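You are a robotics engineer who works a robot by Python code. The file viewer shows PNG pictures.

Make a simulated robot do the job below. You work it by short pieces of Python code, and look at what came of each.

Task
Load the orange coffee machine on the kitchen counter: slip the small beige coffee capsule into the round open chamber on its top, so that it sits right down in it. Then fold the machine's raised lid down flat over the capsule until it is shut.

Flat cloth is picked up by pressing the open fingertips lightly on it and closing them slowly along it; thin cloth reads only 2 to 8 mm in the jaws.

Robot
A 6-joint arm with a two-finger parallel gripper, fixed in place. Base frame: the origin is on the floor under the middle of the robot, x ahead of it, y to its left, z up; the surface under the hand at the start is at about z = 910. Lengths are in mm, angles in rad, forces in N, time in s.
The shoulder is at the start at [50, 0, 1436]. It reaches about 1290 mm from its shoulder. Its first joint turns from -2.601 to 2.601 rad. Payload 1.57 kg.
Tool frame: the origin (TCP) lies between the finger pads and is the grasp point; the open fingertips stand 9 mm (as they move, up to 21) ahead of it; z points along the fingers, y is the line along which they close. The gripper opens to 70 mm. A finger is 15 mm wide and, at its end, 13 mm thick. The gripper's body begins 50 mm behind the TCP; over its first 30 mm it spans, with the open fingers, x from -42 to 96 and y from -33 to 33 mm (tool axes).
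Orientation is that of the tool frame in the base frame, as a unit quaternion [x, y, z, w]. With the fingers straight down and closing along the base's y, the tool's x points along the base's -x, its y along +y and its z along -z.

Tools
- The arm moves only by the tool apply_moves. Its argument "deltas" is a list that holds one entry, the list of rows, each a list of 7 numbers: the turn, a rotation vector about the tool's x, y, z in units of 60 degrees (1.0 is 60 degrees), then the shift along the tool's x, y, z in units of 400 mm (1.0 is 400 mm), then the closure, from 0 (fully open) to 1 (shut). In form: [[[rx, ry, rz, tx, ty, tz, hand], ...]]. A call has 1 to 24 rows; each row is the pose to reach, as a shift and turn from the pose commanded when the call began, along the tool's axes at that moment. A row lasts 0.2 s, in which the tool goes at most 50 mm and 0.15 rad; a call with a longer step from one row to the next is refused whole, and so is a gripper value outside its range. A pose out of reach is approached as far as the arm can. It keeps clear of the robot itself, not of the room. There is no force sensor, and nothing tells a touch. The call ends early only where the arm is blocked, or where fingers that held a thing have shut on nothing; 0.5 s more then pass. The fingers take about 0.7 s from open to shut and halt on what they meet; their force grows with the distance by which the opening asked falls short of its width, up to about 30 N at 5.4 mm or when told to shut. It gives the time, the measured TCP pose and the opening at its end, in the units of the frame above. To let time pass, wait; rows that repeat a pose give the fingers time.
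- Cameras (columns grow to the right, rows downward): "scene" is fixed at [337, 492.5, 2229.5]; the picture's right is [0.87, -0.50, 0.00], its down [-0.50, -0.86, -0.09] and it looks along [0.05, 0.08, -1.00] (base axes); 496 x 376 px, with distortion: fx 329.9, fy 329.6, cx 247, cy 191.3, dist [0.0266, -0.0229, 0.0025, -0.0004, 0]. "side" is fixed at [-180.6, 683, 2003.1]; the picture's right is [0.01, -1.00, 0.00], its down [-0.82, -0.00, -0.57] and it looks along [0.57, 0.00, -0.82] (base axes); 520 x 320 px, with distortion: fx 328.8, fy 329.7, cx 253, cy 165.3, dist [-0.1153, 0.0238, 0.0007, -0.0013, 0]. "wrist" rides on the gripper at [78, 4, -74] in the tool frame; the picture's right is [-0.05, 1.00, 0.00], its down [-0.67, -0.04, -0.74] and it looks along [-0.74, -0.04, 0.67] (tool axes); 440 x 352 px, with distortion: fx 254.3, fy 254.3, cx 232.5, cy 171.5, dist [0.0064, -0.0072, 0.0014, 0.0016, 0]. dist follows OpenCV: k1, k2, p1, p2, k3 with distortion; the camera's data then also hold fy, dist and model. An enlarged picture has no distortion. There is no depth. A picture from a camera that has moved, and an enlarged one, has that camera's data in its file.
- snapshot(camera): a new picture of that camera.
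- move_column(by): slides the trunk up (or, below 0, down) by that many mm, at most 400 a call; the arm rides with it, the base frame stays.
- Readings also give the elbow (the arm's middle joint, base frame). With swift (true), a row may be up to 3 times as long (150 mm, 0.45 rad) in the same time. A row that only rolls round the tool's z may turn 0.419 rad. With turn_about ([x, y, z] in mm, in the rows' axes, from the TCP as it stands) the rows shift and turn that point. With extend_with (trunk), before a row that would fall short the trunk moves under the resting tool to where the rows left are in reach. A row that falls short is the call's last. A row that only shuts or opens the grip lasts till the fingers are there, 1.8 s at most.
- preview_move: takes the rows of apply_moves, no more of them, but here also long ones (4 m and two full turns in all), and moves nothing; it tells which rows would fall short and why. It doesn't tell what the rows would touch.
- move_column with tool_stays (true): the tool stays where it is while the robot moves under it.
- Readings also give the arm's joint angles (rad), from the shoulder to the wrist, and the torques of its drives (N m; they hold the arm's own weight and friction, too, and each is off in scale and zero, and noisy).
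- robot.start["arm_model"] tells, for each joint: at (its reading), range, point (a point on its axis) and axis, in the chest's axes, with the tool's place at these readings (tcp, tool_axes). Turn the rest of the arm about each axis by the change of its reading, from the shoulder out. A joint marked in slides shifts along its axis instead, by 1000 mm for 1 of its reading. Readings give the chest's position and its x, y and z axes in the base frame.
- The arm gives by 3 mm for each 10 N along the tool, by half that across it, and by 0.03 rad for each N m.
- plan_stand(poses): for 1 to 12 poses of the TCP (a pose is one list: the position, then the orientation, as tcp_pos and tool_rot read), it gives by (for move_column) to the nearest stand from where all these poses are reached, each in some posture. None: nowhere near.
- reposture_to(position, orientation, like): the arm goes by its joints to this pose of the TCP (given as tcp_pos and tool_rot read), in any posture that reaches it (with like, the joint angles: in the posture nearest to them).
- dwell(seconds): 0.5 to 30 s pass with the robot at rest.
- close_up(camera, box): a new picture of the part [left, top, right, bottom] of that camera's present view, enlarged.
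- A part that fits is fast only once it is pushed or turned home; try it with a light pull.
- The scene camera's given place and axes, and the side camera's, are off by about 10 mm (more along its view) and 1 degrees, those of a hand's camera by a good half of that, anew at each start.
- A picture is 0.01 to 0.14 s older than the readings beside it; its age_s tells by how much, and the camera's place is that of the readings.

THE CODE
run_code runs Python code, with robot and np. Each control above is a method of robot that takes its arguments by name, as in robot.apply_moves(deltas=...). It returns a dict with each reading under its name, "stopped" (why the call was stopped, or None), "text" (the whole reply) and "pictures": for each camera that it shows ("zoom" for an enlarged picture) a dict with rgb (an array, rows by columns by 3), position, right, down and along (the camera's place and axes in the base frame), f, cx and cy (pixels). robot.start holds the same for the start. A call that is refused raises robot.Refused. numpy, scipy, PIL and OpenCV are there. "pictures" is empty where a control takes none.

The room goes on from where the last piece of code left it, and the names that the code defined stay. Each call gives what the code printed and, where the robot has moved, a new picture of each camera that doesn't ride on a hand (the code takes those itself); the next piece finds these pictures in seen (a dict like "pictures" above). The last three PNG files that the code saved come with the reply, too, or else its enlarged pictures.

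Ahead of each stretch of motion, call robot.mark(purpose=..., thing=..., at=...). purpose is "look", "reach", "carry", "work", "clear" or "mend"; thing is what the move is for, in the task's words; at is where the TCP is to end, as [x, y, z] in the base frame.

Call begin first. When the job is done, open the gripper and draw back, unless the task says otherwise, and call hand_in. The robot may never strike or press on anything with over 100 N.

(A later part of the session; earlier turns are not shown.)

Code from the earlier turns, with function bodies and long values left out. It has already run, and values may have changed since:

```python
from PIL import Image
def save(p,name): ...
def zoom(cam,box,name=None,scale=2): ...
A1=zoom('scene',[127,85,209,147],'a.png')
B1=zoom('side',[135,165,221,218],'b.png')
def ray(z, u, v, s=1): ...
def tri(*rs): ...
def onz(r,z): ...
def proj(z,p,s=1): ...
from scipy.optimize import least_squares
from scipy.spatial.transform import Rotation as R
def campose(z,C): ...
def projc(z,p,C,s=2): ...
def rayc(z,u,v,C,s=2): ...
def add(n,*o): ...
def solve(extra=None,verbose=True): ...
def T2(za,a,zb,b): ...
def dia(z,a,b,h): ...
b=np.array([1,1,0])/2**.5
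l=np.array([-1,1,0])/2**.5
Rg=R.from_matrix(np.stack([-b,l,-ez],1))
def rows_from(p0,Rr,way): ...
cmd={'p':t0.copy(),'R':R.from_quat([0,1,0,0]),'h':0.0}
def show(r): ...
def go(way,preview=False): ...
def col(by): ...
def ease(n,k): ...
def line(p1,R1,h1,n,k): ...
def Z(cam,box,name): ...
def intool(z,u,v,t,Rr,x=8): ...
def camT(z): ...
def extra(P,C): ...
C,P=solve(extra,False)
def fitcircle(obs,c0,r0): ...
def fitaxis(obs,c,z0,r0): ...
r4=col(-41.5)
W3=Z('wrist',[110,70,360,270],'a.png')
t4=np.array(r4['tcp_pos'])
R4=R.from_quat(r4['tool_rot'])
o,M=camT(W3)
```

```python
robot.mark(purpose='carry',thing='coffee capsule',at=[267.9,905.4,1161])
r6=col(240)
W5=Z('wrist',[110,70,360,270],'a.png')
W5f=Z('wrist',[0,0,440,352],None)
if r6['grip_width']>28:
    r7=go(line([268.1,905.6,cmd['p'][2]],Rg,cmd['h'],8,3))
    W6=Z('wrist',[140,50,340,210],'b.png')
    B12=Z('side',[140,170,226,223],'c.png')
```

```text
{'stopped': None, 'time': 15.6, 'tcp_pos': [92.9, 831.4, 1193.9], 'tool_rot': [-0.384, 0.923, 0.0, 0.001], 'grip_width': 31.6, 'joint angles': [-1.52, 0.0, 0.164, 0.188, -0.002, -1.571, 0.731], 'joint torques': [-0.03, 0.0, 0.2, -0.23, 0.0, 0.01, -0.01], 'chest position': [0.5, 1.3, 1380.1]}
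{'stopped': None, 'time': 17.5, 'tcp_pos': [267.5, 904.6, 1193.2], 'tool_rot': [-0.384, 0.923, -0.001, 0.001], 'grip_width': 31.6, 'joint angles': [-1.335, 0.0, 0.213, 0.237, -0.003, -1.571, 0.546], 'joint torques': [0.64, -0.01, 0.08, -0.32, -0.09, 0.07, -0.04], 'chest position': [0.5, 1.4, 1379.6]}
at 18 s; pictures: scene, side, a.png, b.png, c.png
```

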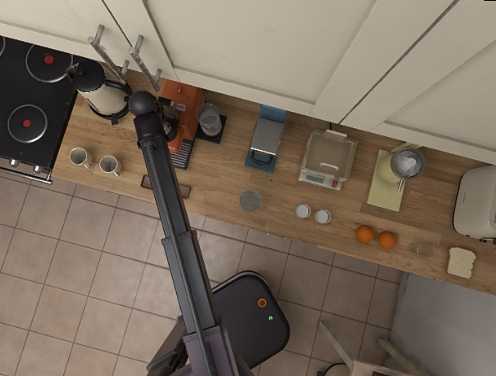

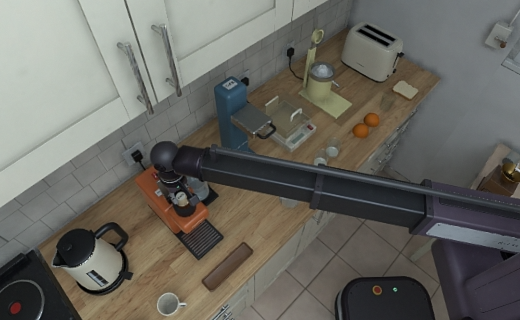

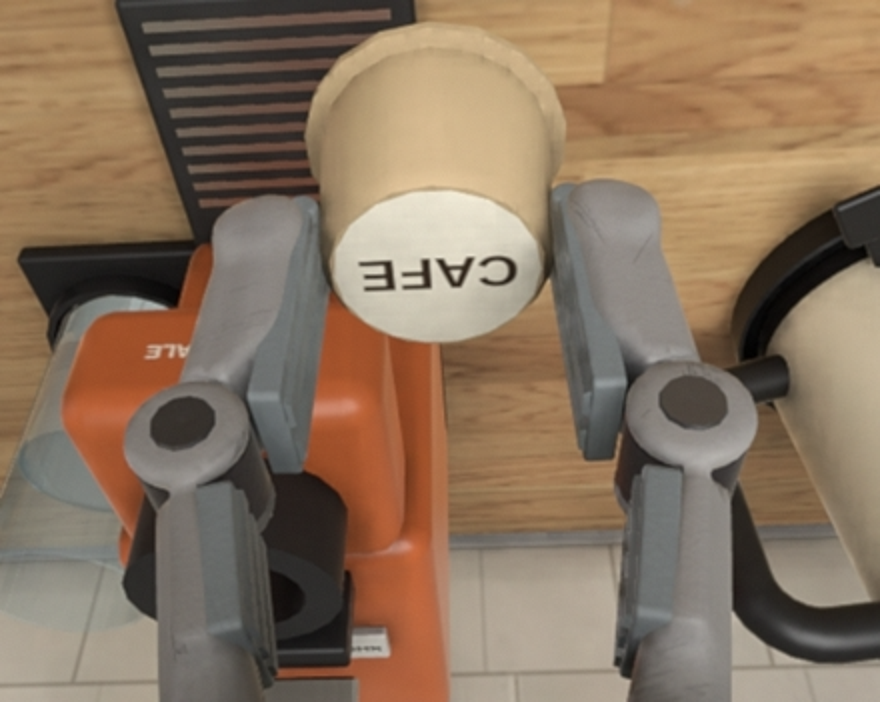

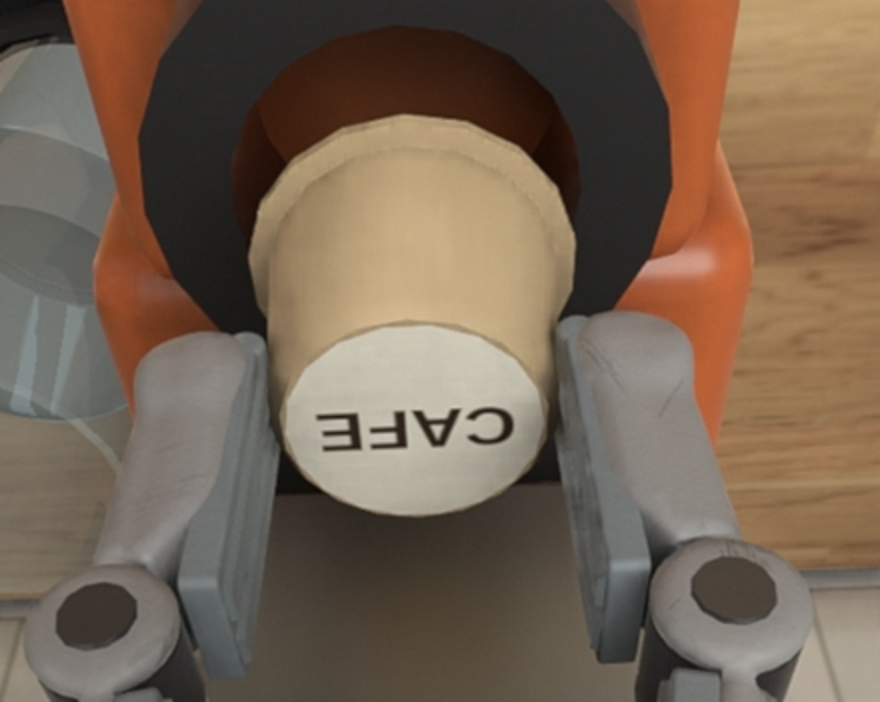

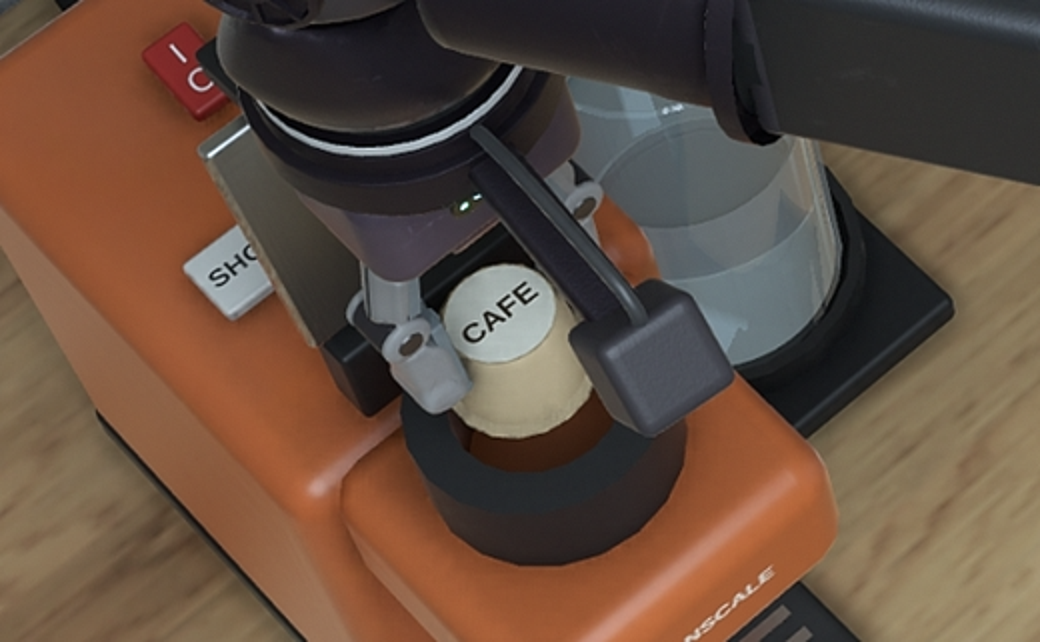

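```python
flW=[(249,262),(259,204),(289,160),(340,127),(402,113),(468,120),(525,149),(564,194),(577,245),(571,295)]
flB=[(470,429),(495,437),(523,438),(550,431),(575,416),(590,396)]
rW=[(233,175),(241,135),(259,101),(292,63),(338,38),(400,25),(461,33),(513,57),(553,95),(574,140),(580,185)]
rB=[(451,425),(470,457),(500,469),(535,473),(567,465),(595,449),(613,422)]
def fitfixed(obs,c0,r):
    s=least_squares(lambda x:[np.linalg.norm(onz(rayc(z,u,v,C),x[2])[:2]-x[:2])-r for z,pp in obs for u,v in pp],c0); return s.x,np.abs(s.fun).max()
print('flange both',fitcircle([(W6,flW),(B12,flB)],[268,905,1155],19.5))
print('ring both',fitcircle([(W6,rW),(B12,rB)],[268,905,1139],22.4))
print('flange W',fitfixed([(W6,flW)],[268,905,1155],19.5),'ring W',fitfixed([(W6,rW)],[268,905,1139],22.4))
print('top',T2(W6,(416,429),B12,(501,313)))
print('pinL',T2(W6,(734,590),B12,(411,344)),'pinR',T2(W6,(97,615),B12,(585,206)))
print('tipL',T2(W6,(635,313),B12,(452,406)))
```

```text
flange both (array([ 265.4 ,  905.84, 1156.41,   19.2 ]), np.float64(0.7358591388964371))
ring both (array([ 266.2 ,  905.54, 1140.5 ,   21.59]), np.float64(1.0995715855560917))
flange W (array([ 266.49,  906.85, 1154.86]), np.float64(0.14333452156720128)) ring W (array([ 268.06,  907.33, 1137.54]), np.float64(0.12887149812399556))
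top (array([ 265.34,  905.32, 1185.01]), [0.4762443898268626, 0.47624438982707046])
pinL (array([ 242.56,  918.25, 1212.08]), [0.2040541705003975, 0.20405417050049054]) pinR (array([ 281.12,  882.94, 1209.75]), [0.8327301333879299, 0.8327301333873712])
tipL (array([ 244.13,  915.7 , 1177.9 ]), [0.0850350077524405, 0.08503500775220353])
at 18 s; pictures: none, as the robot has not moved
```

```python
robot.mark(purpose='carry',thing='coffee capsule',at=[267.9,905.4,1160.5])
r8=col(-33)
W7=Z('wrist',[110,60,360,260],'a.png')
B13=Z('side',[140,170,226,223],'b.png')
```

```text
{'stopped': None, 'time': 18.5, 'tcp_pos': [268.5, 905.5, 1159.8], 'tool_rot': [-0.384, 0.923, -0.001, 0.0], 'grip_width': 31.6, 'joint angles': [-1.335, 0.0, 0.213, 0.237, -0.002, -1.571, 0.546], 'joint torques': [0.12, -0.01, -0.08, -0.07, 0.07, -0.02, -0.03], 'chest position': [0.3, -0.3, 1345.0]}
at 19 s; pictures: scene, side, a.png, b.png
```

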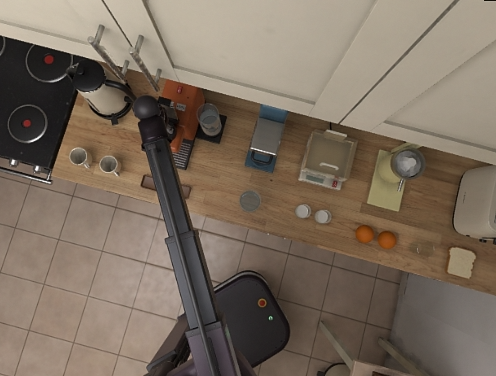

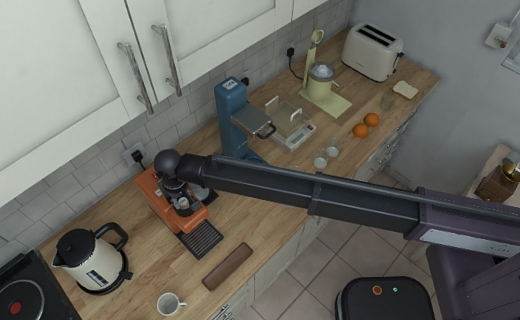

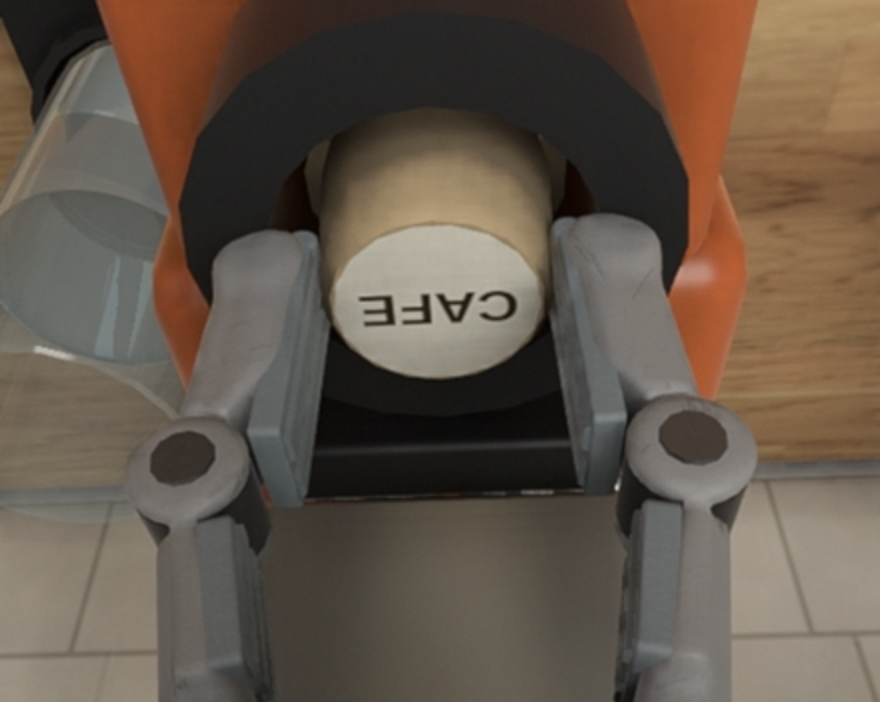

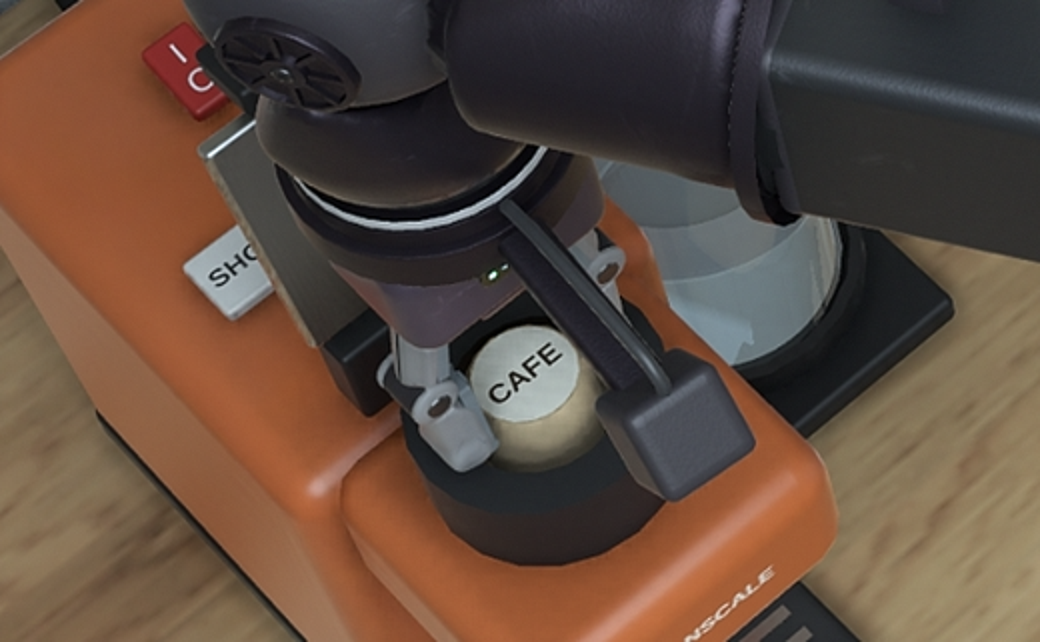

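```python
robot.mark(purpose='clear',thing='coffee capsule',at=[267.9,905.4,1160])
r9=go([(cmd['p'],Rg,0.4)])
W8=Z('wrist',[110,60,360,260],'a.png')
B14=Z('side',[140,170,226,223],'b.png')
O=np.array([267.9,905.4,0])
def S(p): p=np.array(p)-O; return np.array([p@b,p@l,p[2]])
for n,a,c in (('lid top front L',(324,212),(270,221)),('lid top back L',(328,201),(260,208)),('lid top front R',(564,277),(493,54)),('lid top back R',(571,262),(485,44)),
  ('knob top outer L',(391,139),(258,110)),('knob top outer R',(536,176),(389,19)),('knob top inner L',(366,202),(298,163)),('knob top inner R',(512,244),(434,62)),
  ('base L',(385,361),(376,405)),('base R',(613,417),(583,247)),('block L',(401,373),(388,408)),('block R',(602,428),(581,274))):
    p,e=T2(A1,a,B1,c); print(n,S(p),round(e[0],2))
im=Image.new('RGB',(1400,700))
im.paste(Image.fromarray(A1['rgb'][55:195,150:290]).resize((700,700),Image.BICUBIC).point(lambda v:int(255*(v/255)**.6)),(0,0))
im.paste(Image.fromarray(B1['rgb'][0:140,115:255]).resize((700,700),Image.BICUBIC).point(lambda v:int(255*(v/255)**.6)),(700,0))
im.save('c.png')
```

```text
{'stopped': None, 'time': 19.1, 'tcp_pos': [268.1, 905.3, 1160.2], 'tool_rot': [-0.384, 0.923, -0.001, 0.001], 'grip_width': 42.1, 'joint angles': [-1.335, 0.0, 0.213, 0.237, -0.003, -1.571, 0.546], 'joint torques': [-0.1, 0.01, -0.19, -0.24, 0.01, 0.0, 0.0], 'chest position': [0.1, -0.5, 1345.0]}
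lid top front L [  58.62   32.98 1223.81] 0.32
lid top back L [  61.73   32.58 1225.38] 0.19
lid top front R [  57.49  -33.28 1226.14] 0.29
lid top back R [  61.9   -33.8  1225.43] 0.46
knob top outer L [  79.34   18.3  1233.69] 0.01
knob top outer R [  80.16  -20.25 1231.46] 0.19
knob top inner L [  61.67   20.18 1231.96] 0.32
knob top inner R [  60.51  -19.95 1233.59] 0.04
base L [  44.11   32.59 1149.35] 0.56
base R [  45.24  -33.4  1147.62] 0.02
block L [  44.02   29.71 1143.58] 1.25
block R [  43.02  -29.46 1141.18] 0.0
at 19 s; pictures: scene, side, a.png, b.png, c.png
```

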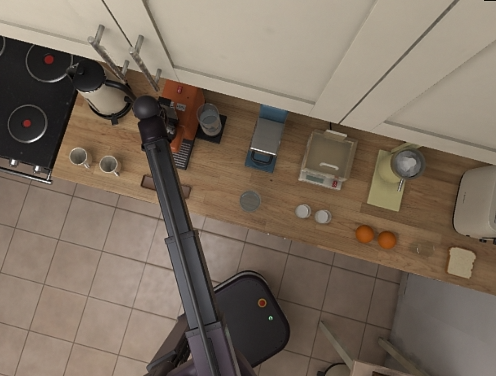

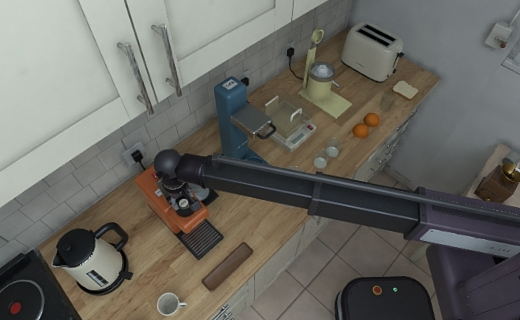

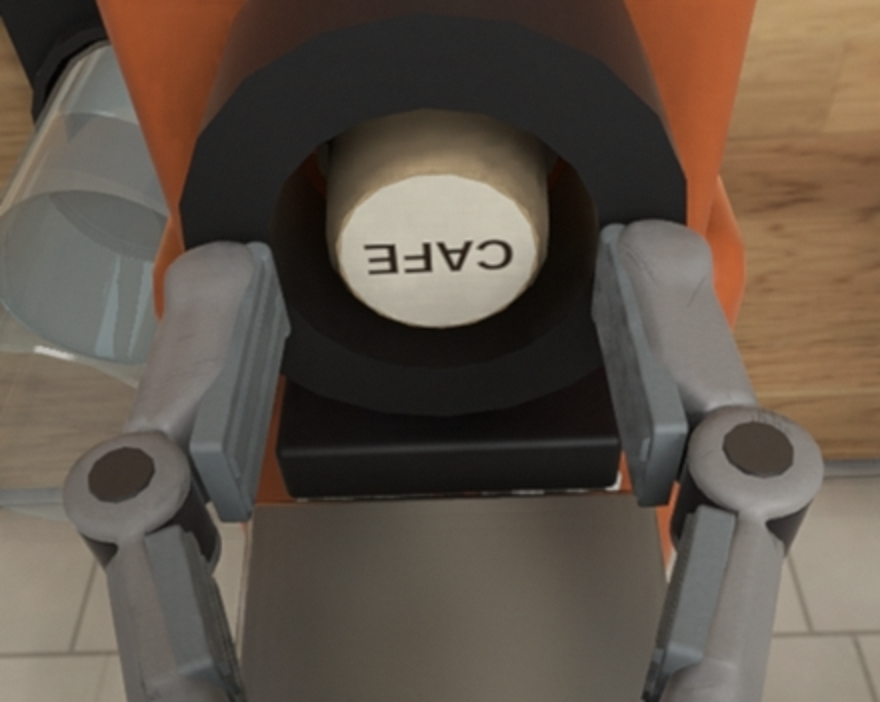

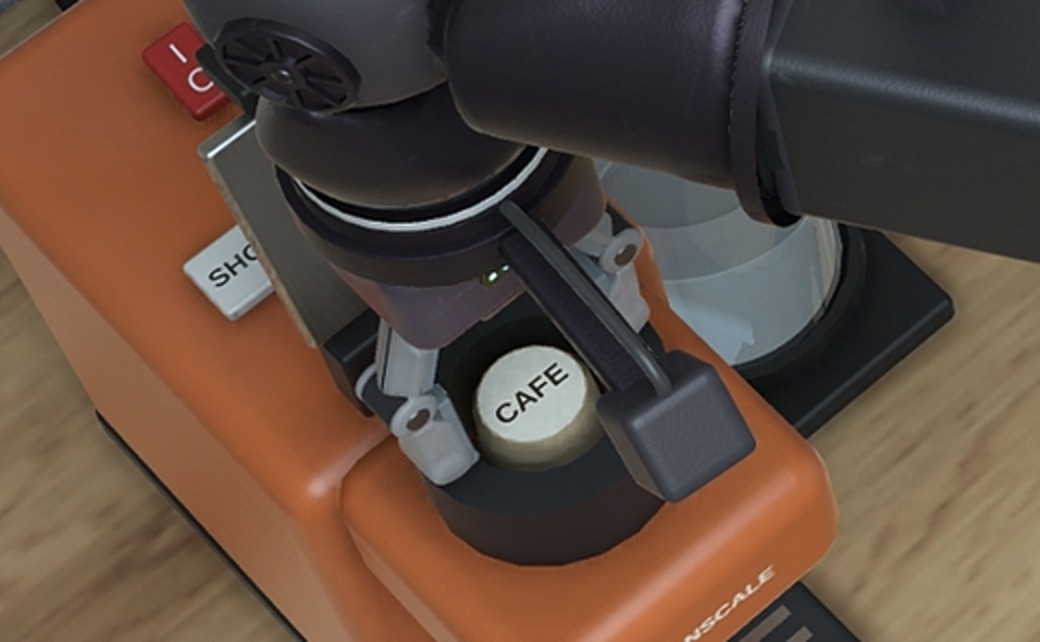

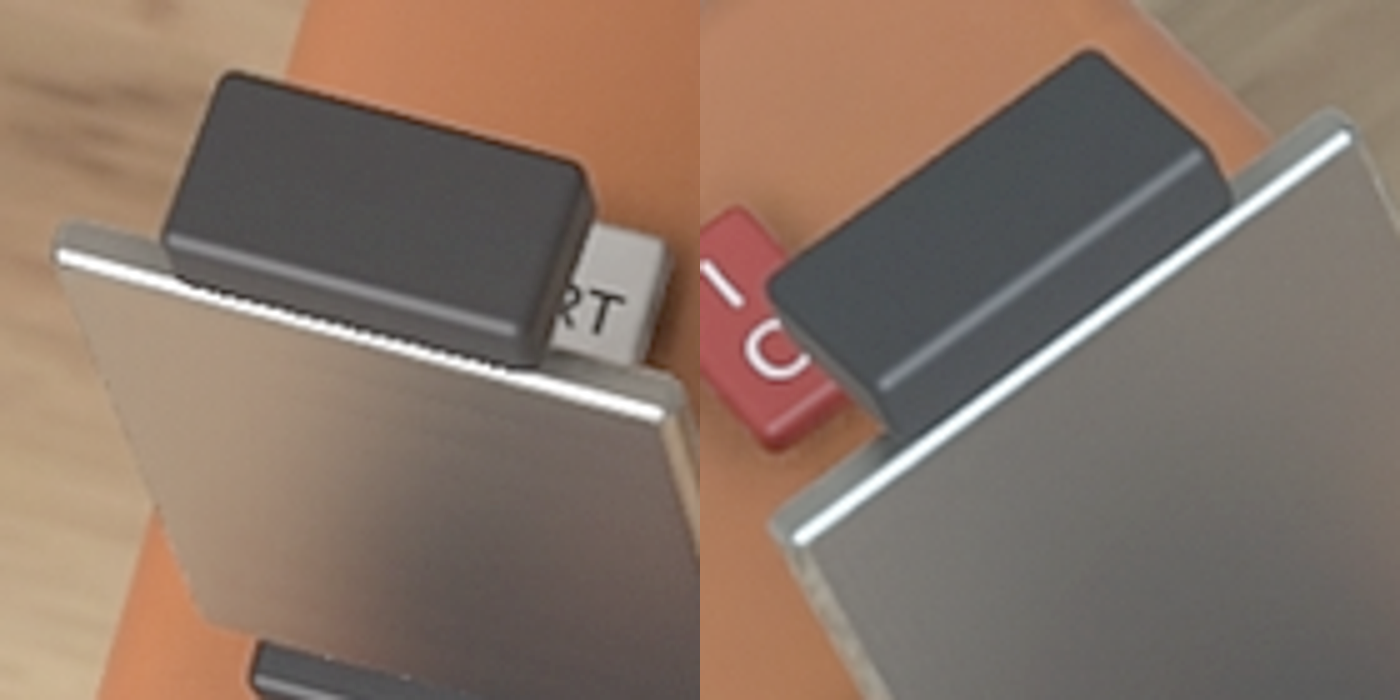

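```python
print('capsule top',S(T2(W8,(438,257),B14,(532,394))[0]))
from scipy.interpolate import CubicSpline
wp=np.array([(0,0),(7,-30),(27,-58),(58,-69),(86,-61),(101,-35),(99,0)],float)
u=np.r_[0,np.cumsum(np.linalg.norm(np.diff(wp,axis=0),axis=1))]; cs=CubicSpline(u/u[-1],wp)
pp=cs(ease(12,2))
def gap(p,box):
    ds=max(box[0]-(p[0]+8.5),(p[0]-8.5)-box[1],0); dl=max(abs(p[1])-21-box[2],0); return np.hypot(ds,dl)
dense=cs(np.linspace(0,1,200))
print(min(gap(p,(51,62,33.5)) for p in dense),min(gap(p,(60,80,20)) for p in dense))
r10=col(46)
zc=cmd['p'][2]; print(cmd['p'])
way=[(O+s*b+ll*l+[0,0,zc],Rg,min(1,0.4+0.3*(i+1))) for i,(s,ll) in enumerate(pp)]
pv=go(way,True); print(pv)
W9=Z('wrist',[110,0,360,200],'a.png')
if pv.startswith('every'):
    robot.mark(purpose='reach',thing="machine's raised lid",at=way[-1][0].tolist())
    r11=go(way)
    W10=Z('wrist',[0,0,440,352],'b.png')
    B15=Z('side',[115,145,225,213],'c.png')
```

```text
capsule top [   0.7     0.66 1138.98]
10.964198693398123 10.162477433977603
{'stopped': None, 'time': 20.3, 'tcp_pos': [268.4, 905.5, 1205.5], 'tool_rot': [-0.384, 0.923, -0.001, 0.001], 'grip_width': 42.1, 'joint angles': [-1.335, 0.0, 0.213, 0.237, -0.002, -1.571, 0.546], 'joint torques': [0.03, -0.01, 0.02, 0.05, -0.01, -0.03, 0.0], 'chest position': [0.2, -0.7, 1393.0]}
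[ 268.1  905.6 1206. ]
every row is in reach
{'stopped': None, 'time': 23.1, 'tcp_pos': [337.1, 974.4, 1206.7], 'tool_rot': [-0.384, 0.923, -0.001, 0.001], 'grip_width': 0.0, 'joint angles': [-1.285, 0.0, 0.257, 0.279, -0.003, -1.571, 0.496], 'joint torques': [-0.42, 0.02, -0.16, 0.21, 0.1, 0.02, 0.04], 'chest position': [0.2, -0.9, 1393.1]}
at 23 s; pictures: scene, side, a.png, b.png, c.png
```

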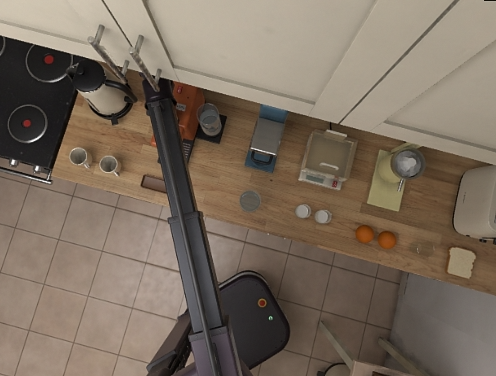

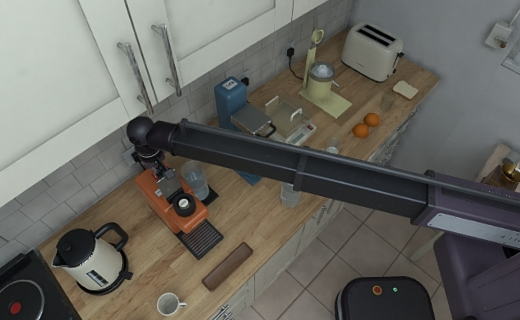

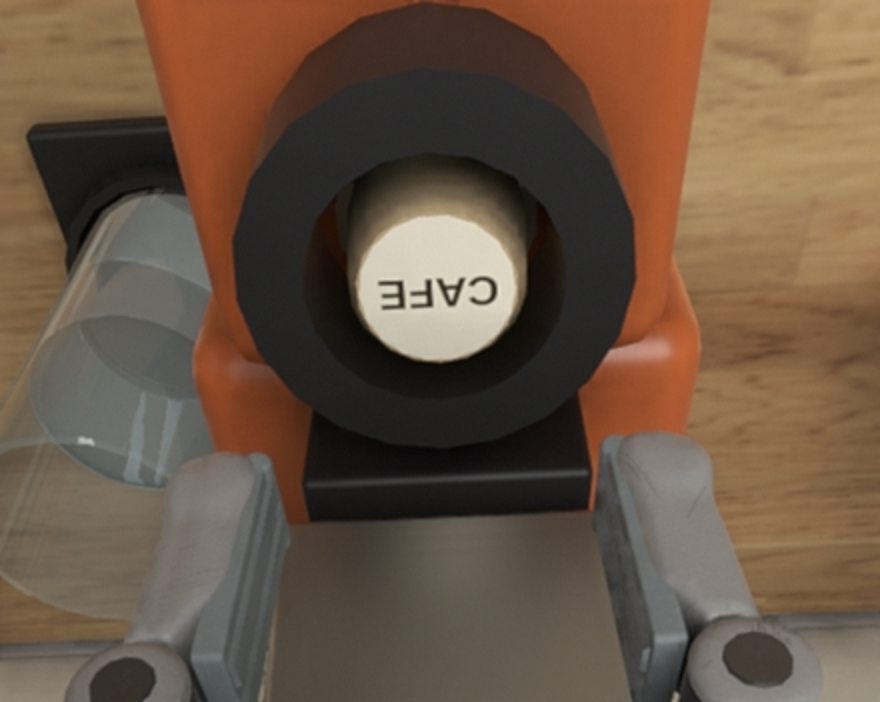

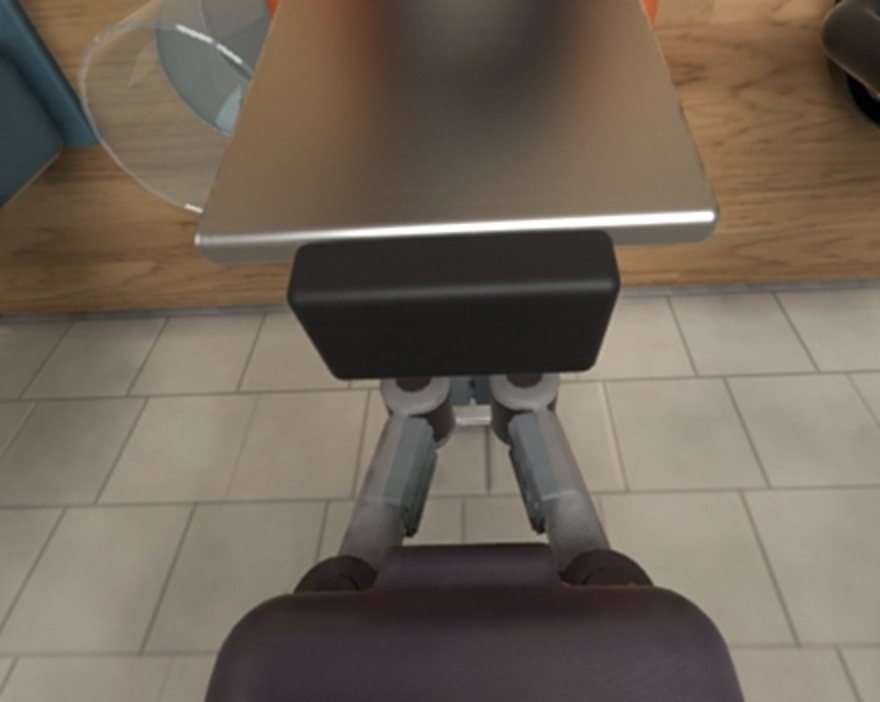

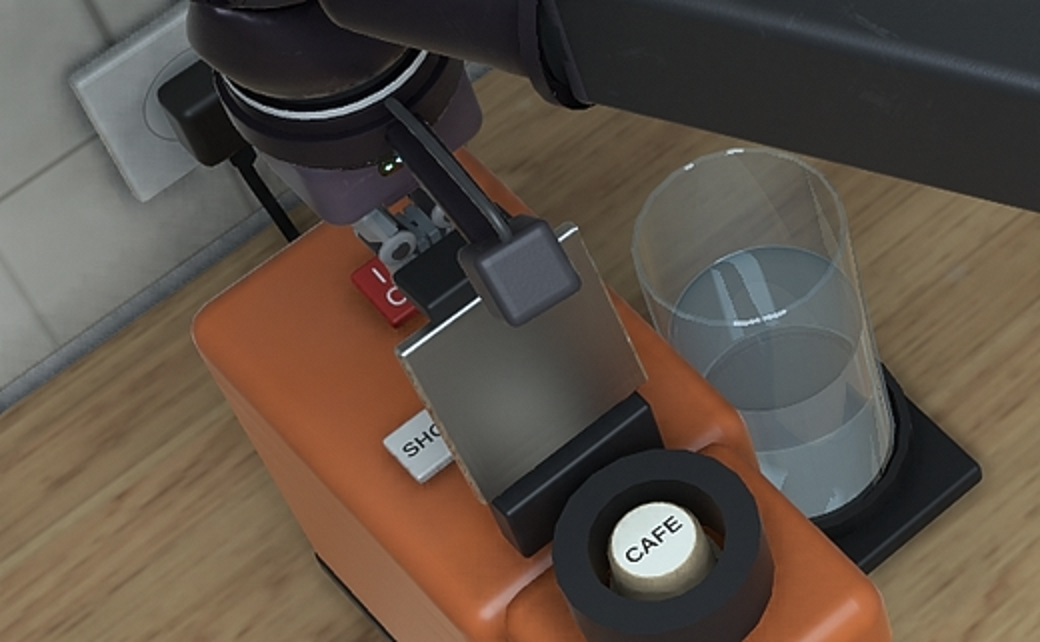

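```python
tg=O+2*b+[0,0,zc]
robot.mark(purpose='work',thing="machine's raised lid",at=tg.tolist())
r12=go(line(tg,Rg,1,10,1))
W11=Z('wrist',[0,0,440,352],'a.png')
B16=Z('side',[140,170,226,223],'b.png')
```

```text
{'stopped': None, 'time': 25.4, 'tcp_pos': [268.6, 905.9, 1204.6], 'tool_rot': [-0.384, 0.923, -0.001, 0.001], 'grip_width': 0.0, 'joint angles': [-1.335, 0.0, 0.215, 0.237, -0.003, -1.571, 0.546], 'joint torques': [0.34, -0.03, 0.32, 0.41, 0.04, -0.12, 0.02], 'chest position': [0.1, -1.0, 1393.1]}
at 25 s; pictures: scene, side, a.png, b.png
```

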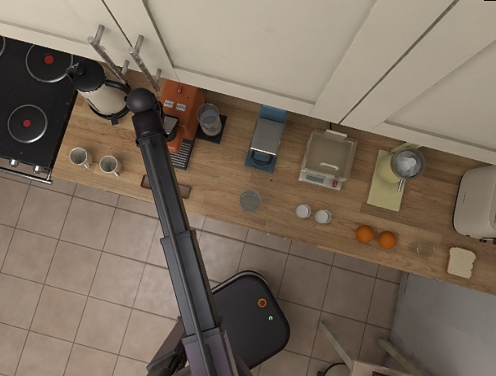

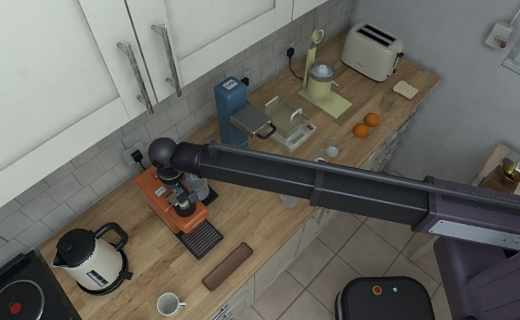

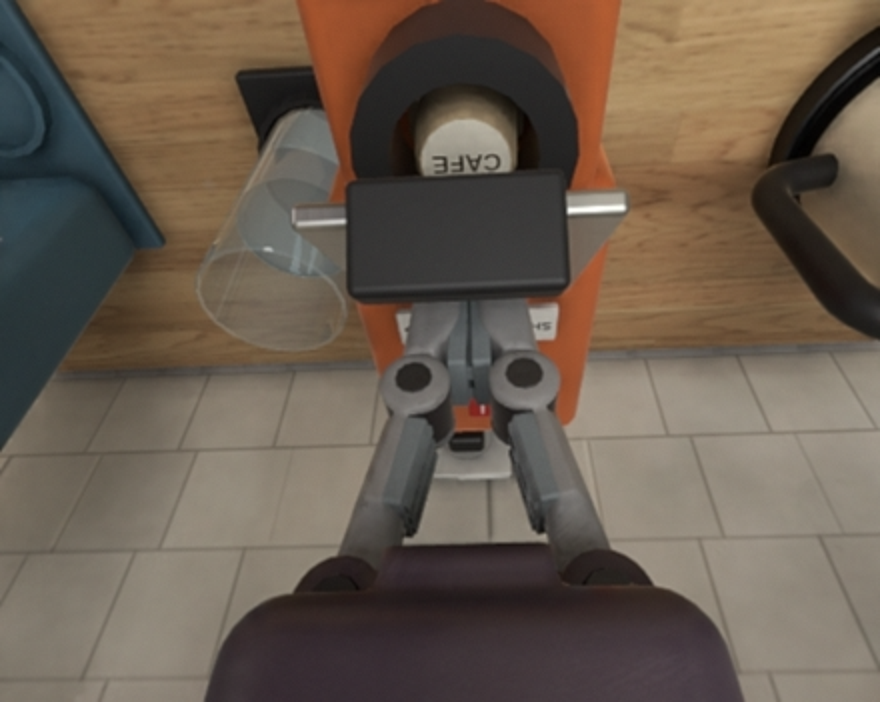

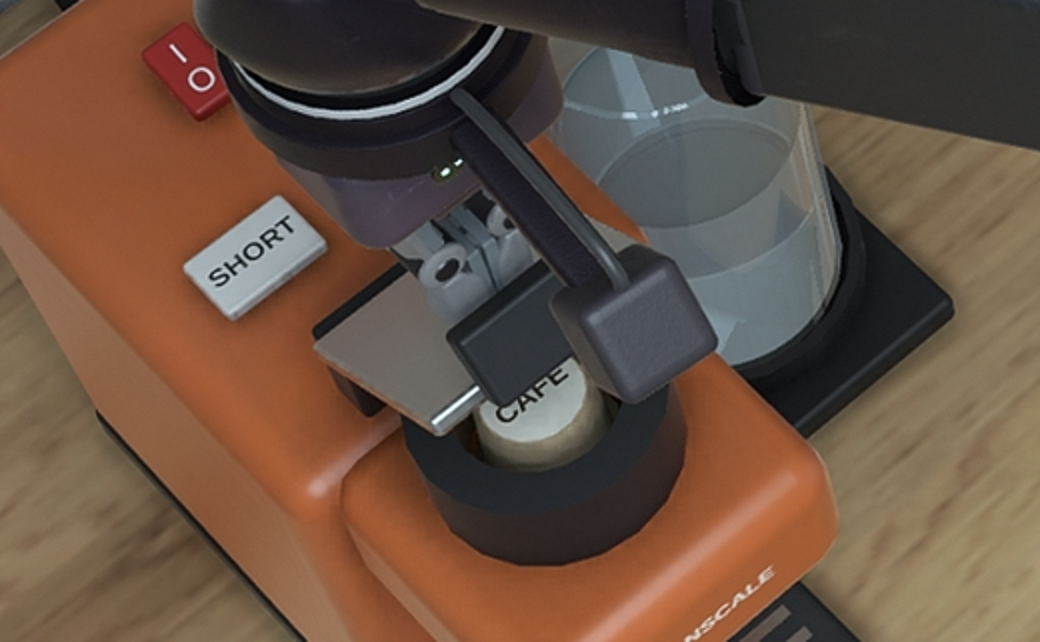

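```python
p,e=T2(W11,(626,202),B16,(436,428)); print('corner',S(p),e)
def onl(r,L):
    o,d=r; return o+d*(L-(o-O)@l)/(d@l)
print('base corner',S(onl(rayc(B16,314,347,C),33)),'block back',S(onl(rayc(B16,313,330,C),30)),'tip corner',S(onl(rayc(B16,436,428,C),33)))
robot.mark(purpose='work',thing="machine's raised lid",at=(tg-[0,0,40]).tolist())
r13=col(-40)
W12=Z('wrist',[0,0,440,352],'a.png')
B17=Z('side',[140,170,226,223],'b.png')
```

```text
corner [ -21.34   33.39 1195.51] [0.08826743038545042, 0.0882674303856996]
base corner [  46.41   33.   1146.44] block back [  51.52   30.   1144.87] tip corner [ -20.05   33.   1193.36]
{'stopped': 'the arm was blocked; the commanded pose is now the measured one', 'time': 26.7, 'tcp_pos': [268.7, 906.3, 1169.0], 'tool_rot': [-0.384, 0.923, 0.0, 0.001], 'grip_width': 0.0, 'joint angles': [-1.333, 0.0, 0.215, 0.237, -0.003, -1.571, 0.546], 'joint torques': [-0.11, 0.0, -1.45, -1.66, 0.08, -0.23, -0.01], 'chest position': [-0.1, -0.1, 1354.9]}
at 27 s; pictures: scene, side, a.png, b.png
```

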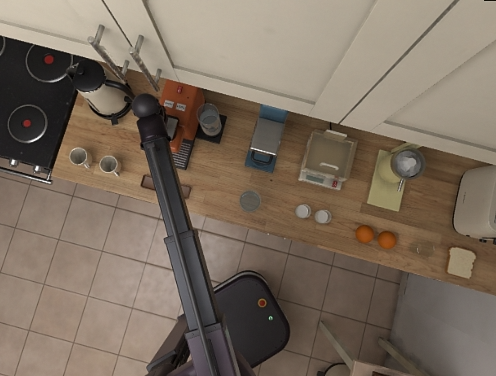

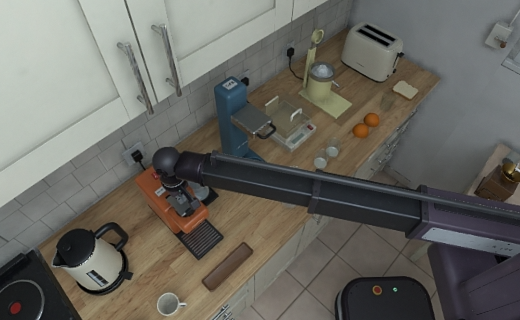

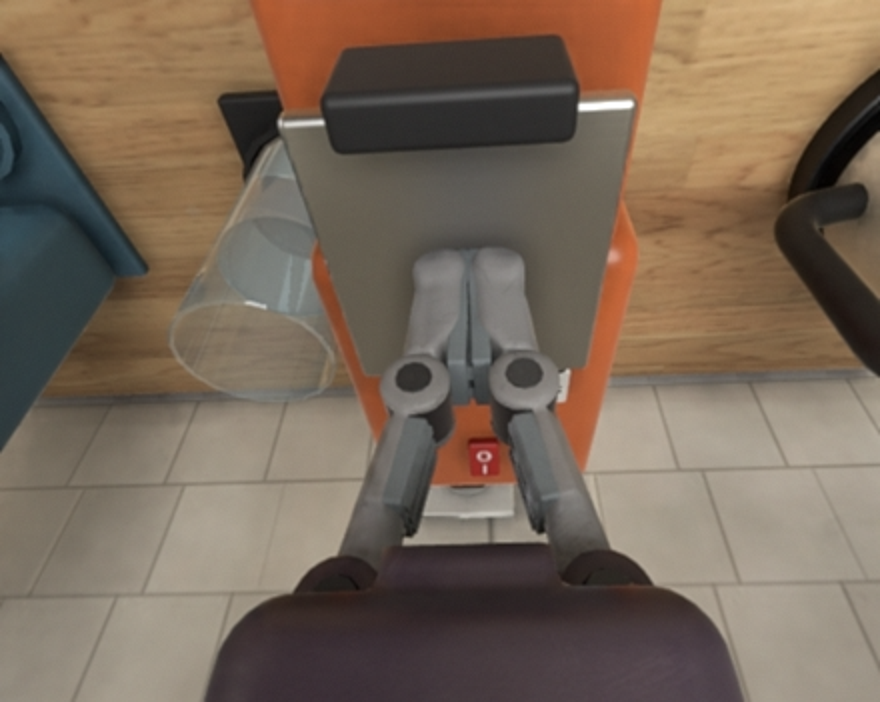

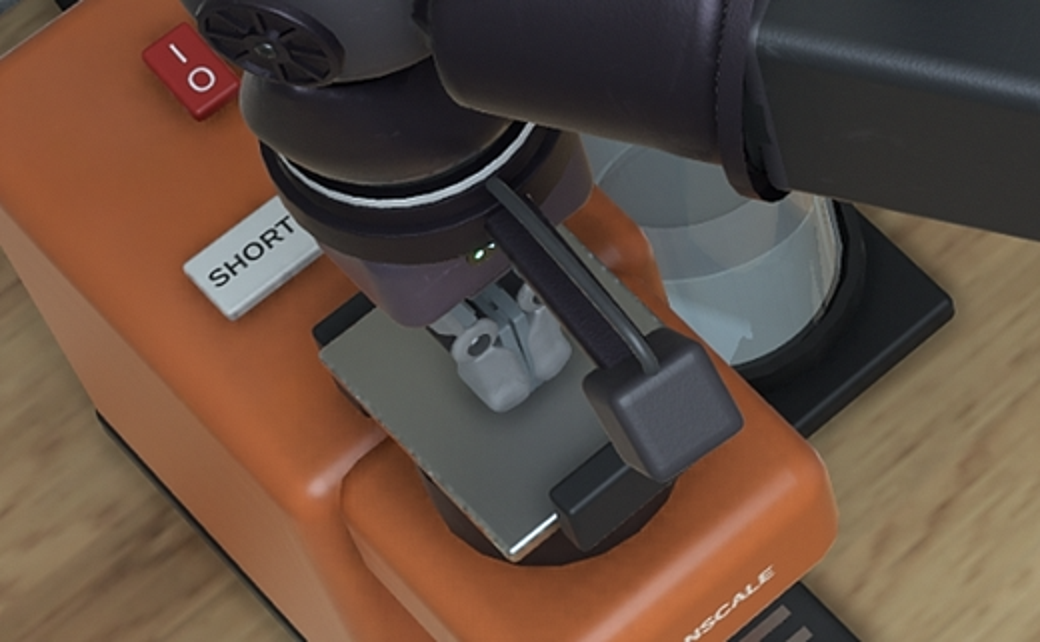

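```python
print(r13['text'])
p,e=T2(W12,(634,103),B17,(511,552)); print('tip corner',S(p),e)
p,e=T2(W12,(586,366),B17,(319,352)); print('base corner',S(p),e)
print('side only',S(onl(rayc(B17,319,352,C),33)),S(onl(rayc(B17,511,552,C),33)))
print('wrist only',S(onl(rayc(W12,586,366,C),33)),S(onl(rayc(W12,636,105,C),33)),S(onl(rayc(W12,366,376,C),-33)),S(onl(rayc(W12,278,124,C),-33)))
# height of both edges from their known width
def bywidth(z,a,c,w):
    s=least_squares(lambda x:[np.linalg.norm(onz(rayc(z,*a,C),x[0])-onz(rayc(z,*c,C),x[0]))-w],[1145]); h=s.x[0]
    return S(onz(rayc(z,*a,C),h)),S(onz(rayc(z,*c,C),h))
print(bywidth(W12,(587,366),(364,376),66.5),bywidth(W12,(636,105),(278,124),66.5))
W12a=Z('wrist',[120,35,335,207],'a.png')
A9=Z('scene',[127,95,209,157],'b.png')
Image.fromarray(B17['rgb'][140:300,140:340]).resize((1000,800),Image.BICUBIC).point(lambda v:int(255*(v/255)**.6)).save('c.png')
```

```text
time: 26.7
tcp_pos: [268.7, 906.3, 1169.0]
tool_rot: [-0.384, 0.923, 0.0, 0.001]
grip_width: 0.0
joint angles: [-1.333, 0.0, 0.215, 0.237, -0.003, -1.571, 0.546]
joint torques: [-0.11, 0.0, -1.45, -1.66, 0.08, -0.23, -0.01]
elbow: [245.5, 811.1, 1353.5]
trunk travel left (down, up): [-850.0, 120.0]
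chest position: [-0.1, -0.1, 1354.9]
chest axes: [[1.0, 0.0, 0.0003], [0.0, 1.0, 0.0005], [-0.0003, -0.0005, 1.0]]
stopped: the arm was blocked; the commanded pose is now the measured one
tip corner [ -35.21   33.29 1148.99] [0.2965996123078852, 0.29659961230823434]
base corner [  42.91   33.58 1148.32] [0.3871886766295367, 0.38718867662951767]
side only [  44.2    33.   1146.68] [ -34.64   33.   1147.22]
wrist only [  39.11   33.   1150.97] [ -35.68   33.   1151.56] [  44.75  -33.   1146.89] [ -34.19  -33.   1146.84]
(array([  41.39,   33.84, 1149.21]), array([  41.73,  -32.66, 1149.21])) (array([ -34.14,   34.04, 1148.19]), array([ -34.8 ,  -32.46, 1148.19]))
at 27 s; pictures: a.png, b.png, c.png
```

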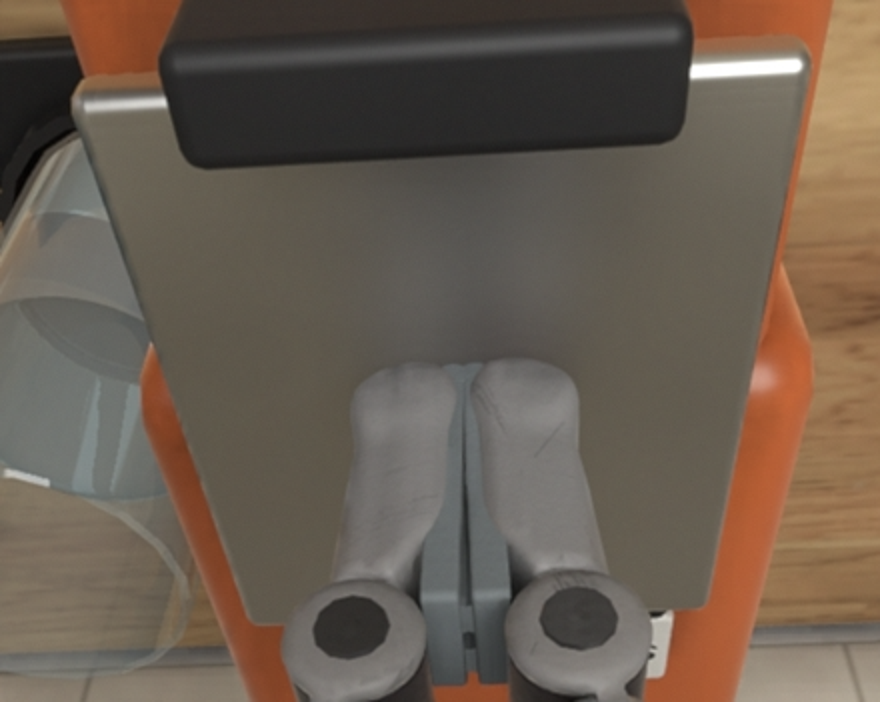

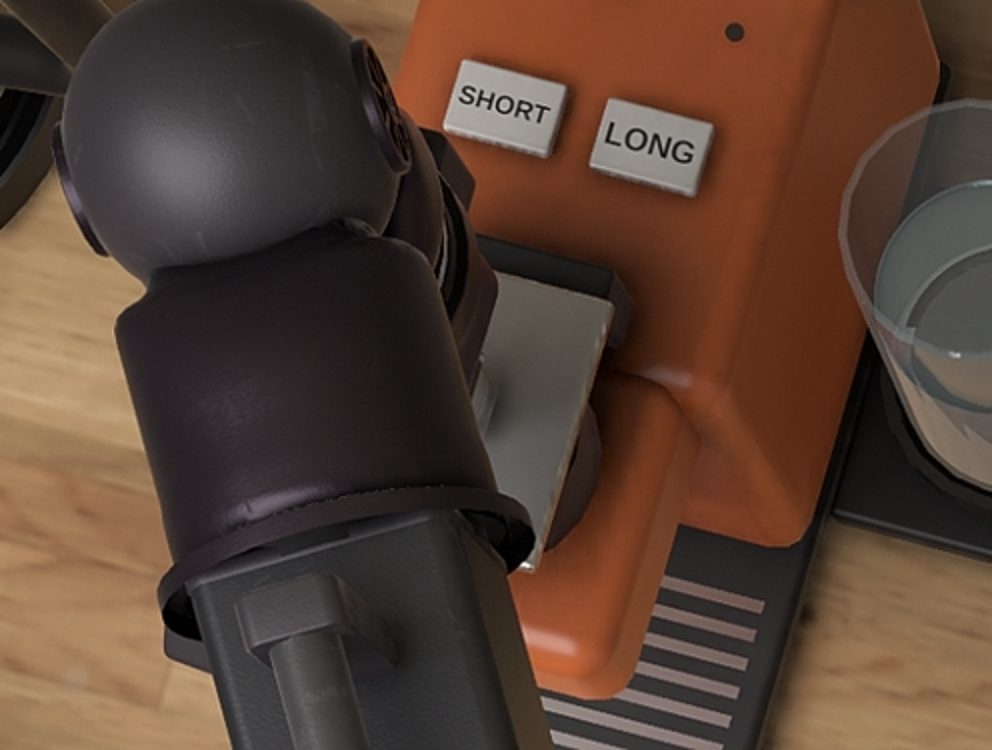

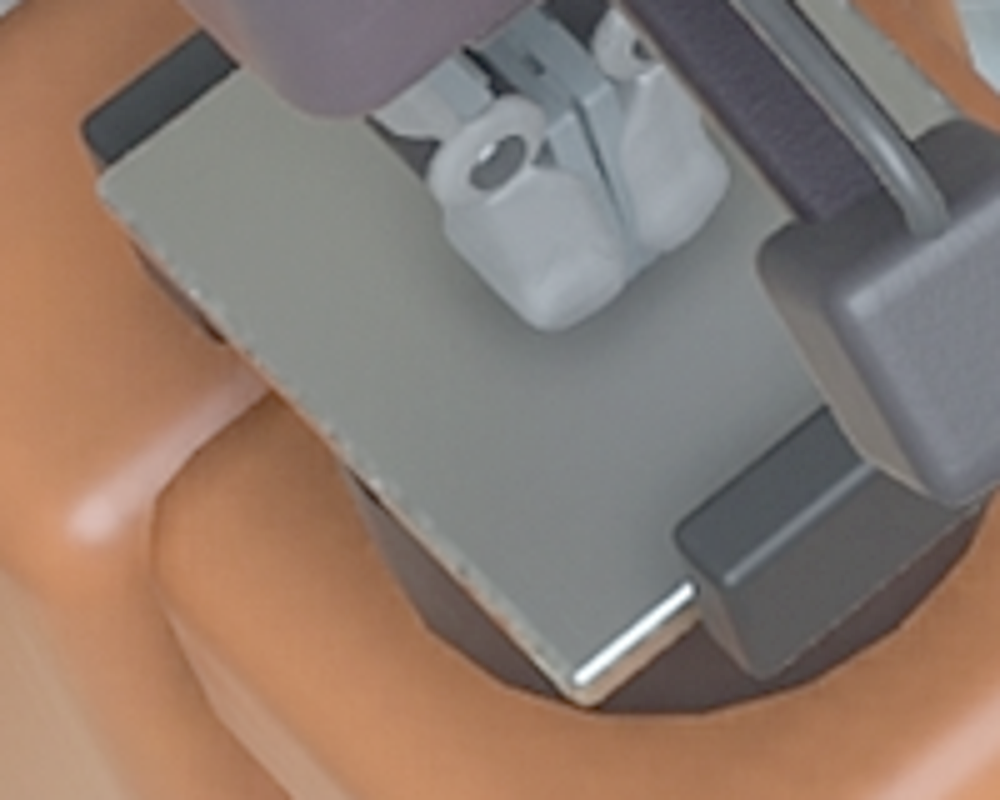

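```python
cmd['p']=np.array(r13['tcp_pos'],float)
end=cmd['p']+[0,0,60]-150*b
robot.mark(purpose='clear',thing="machine's lid",at=end.tolist())
r14=col(60)
way=line(end,Rg,0.0,6,2)
pv=go(way,True); print(pv)
if pv.startswith('every'): r15=go(way)
W13=Z('wrist',[120,110,350,294],'a.png')
A10=Z('scene',[127,85,209,147],'b.png')
B18=Z('side',[140,170,226,223],'c.png')
```

```text
{'stopped': None, 'time': 28.0, 'tcp_pos': [268.7, 907.1, 1229.0], 'tool_rot': [-0.384, 0.923, -0.001, 0.001], 'grip_width': 0.0, 'joint angles': [-1.333, 0.0, 0.215, 0.237, -0.003, -1.571, 0.546], 'joint torques': [-0.12, -0.01, -0.1, -0.03, -0.01, -0.04, 0.0], 'chest position': [-0.5, 1.3, 1415.0]}
every row is in reach
{'stopped': None, 'time': 29.5, 'tcp_pos': [162.0, 799.0, 1229.3], 'tool_rot': [-0.384, 0.923, 0.0, 0.004], 'grip_width': 69.5, 'joint angles': [-1.431, 0.0, 0.152, 0.175, -0.007, -1.567, 0.642], 'joint torques': [0.45, -0.01, 0.47, 0.49, 0.09, -0.1, -0.02], 'chest position': [-0.6, 0.8, 1415.1]}
at 30 s; pictures: scene, side, a.png, b.png, c.png
```

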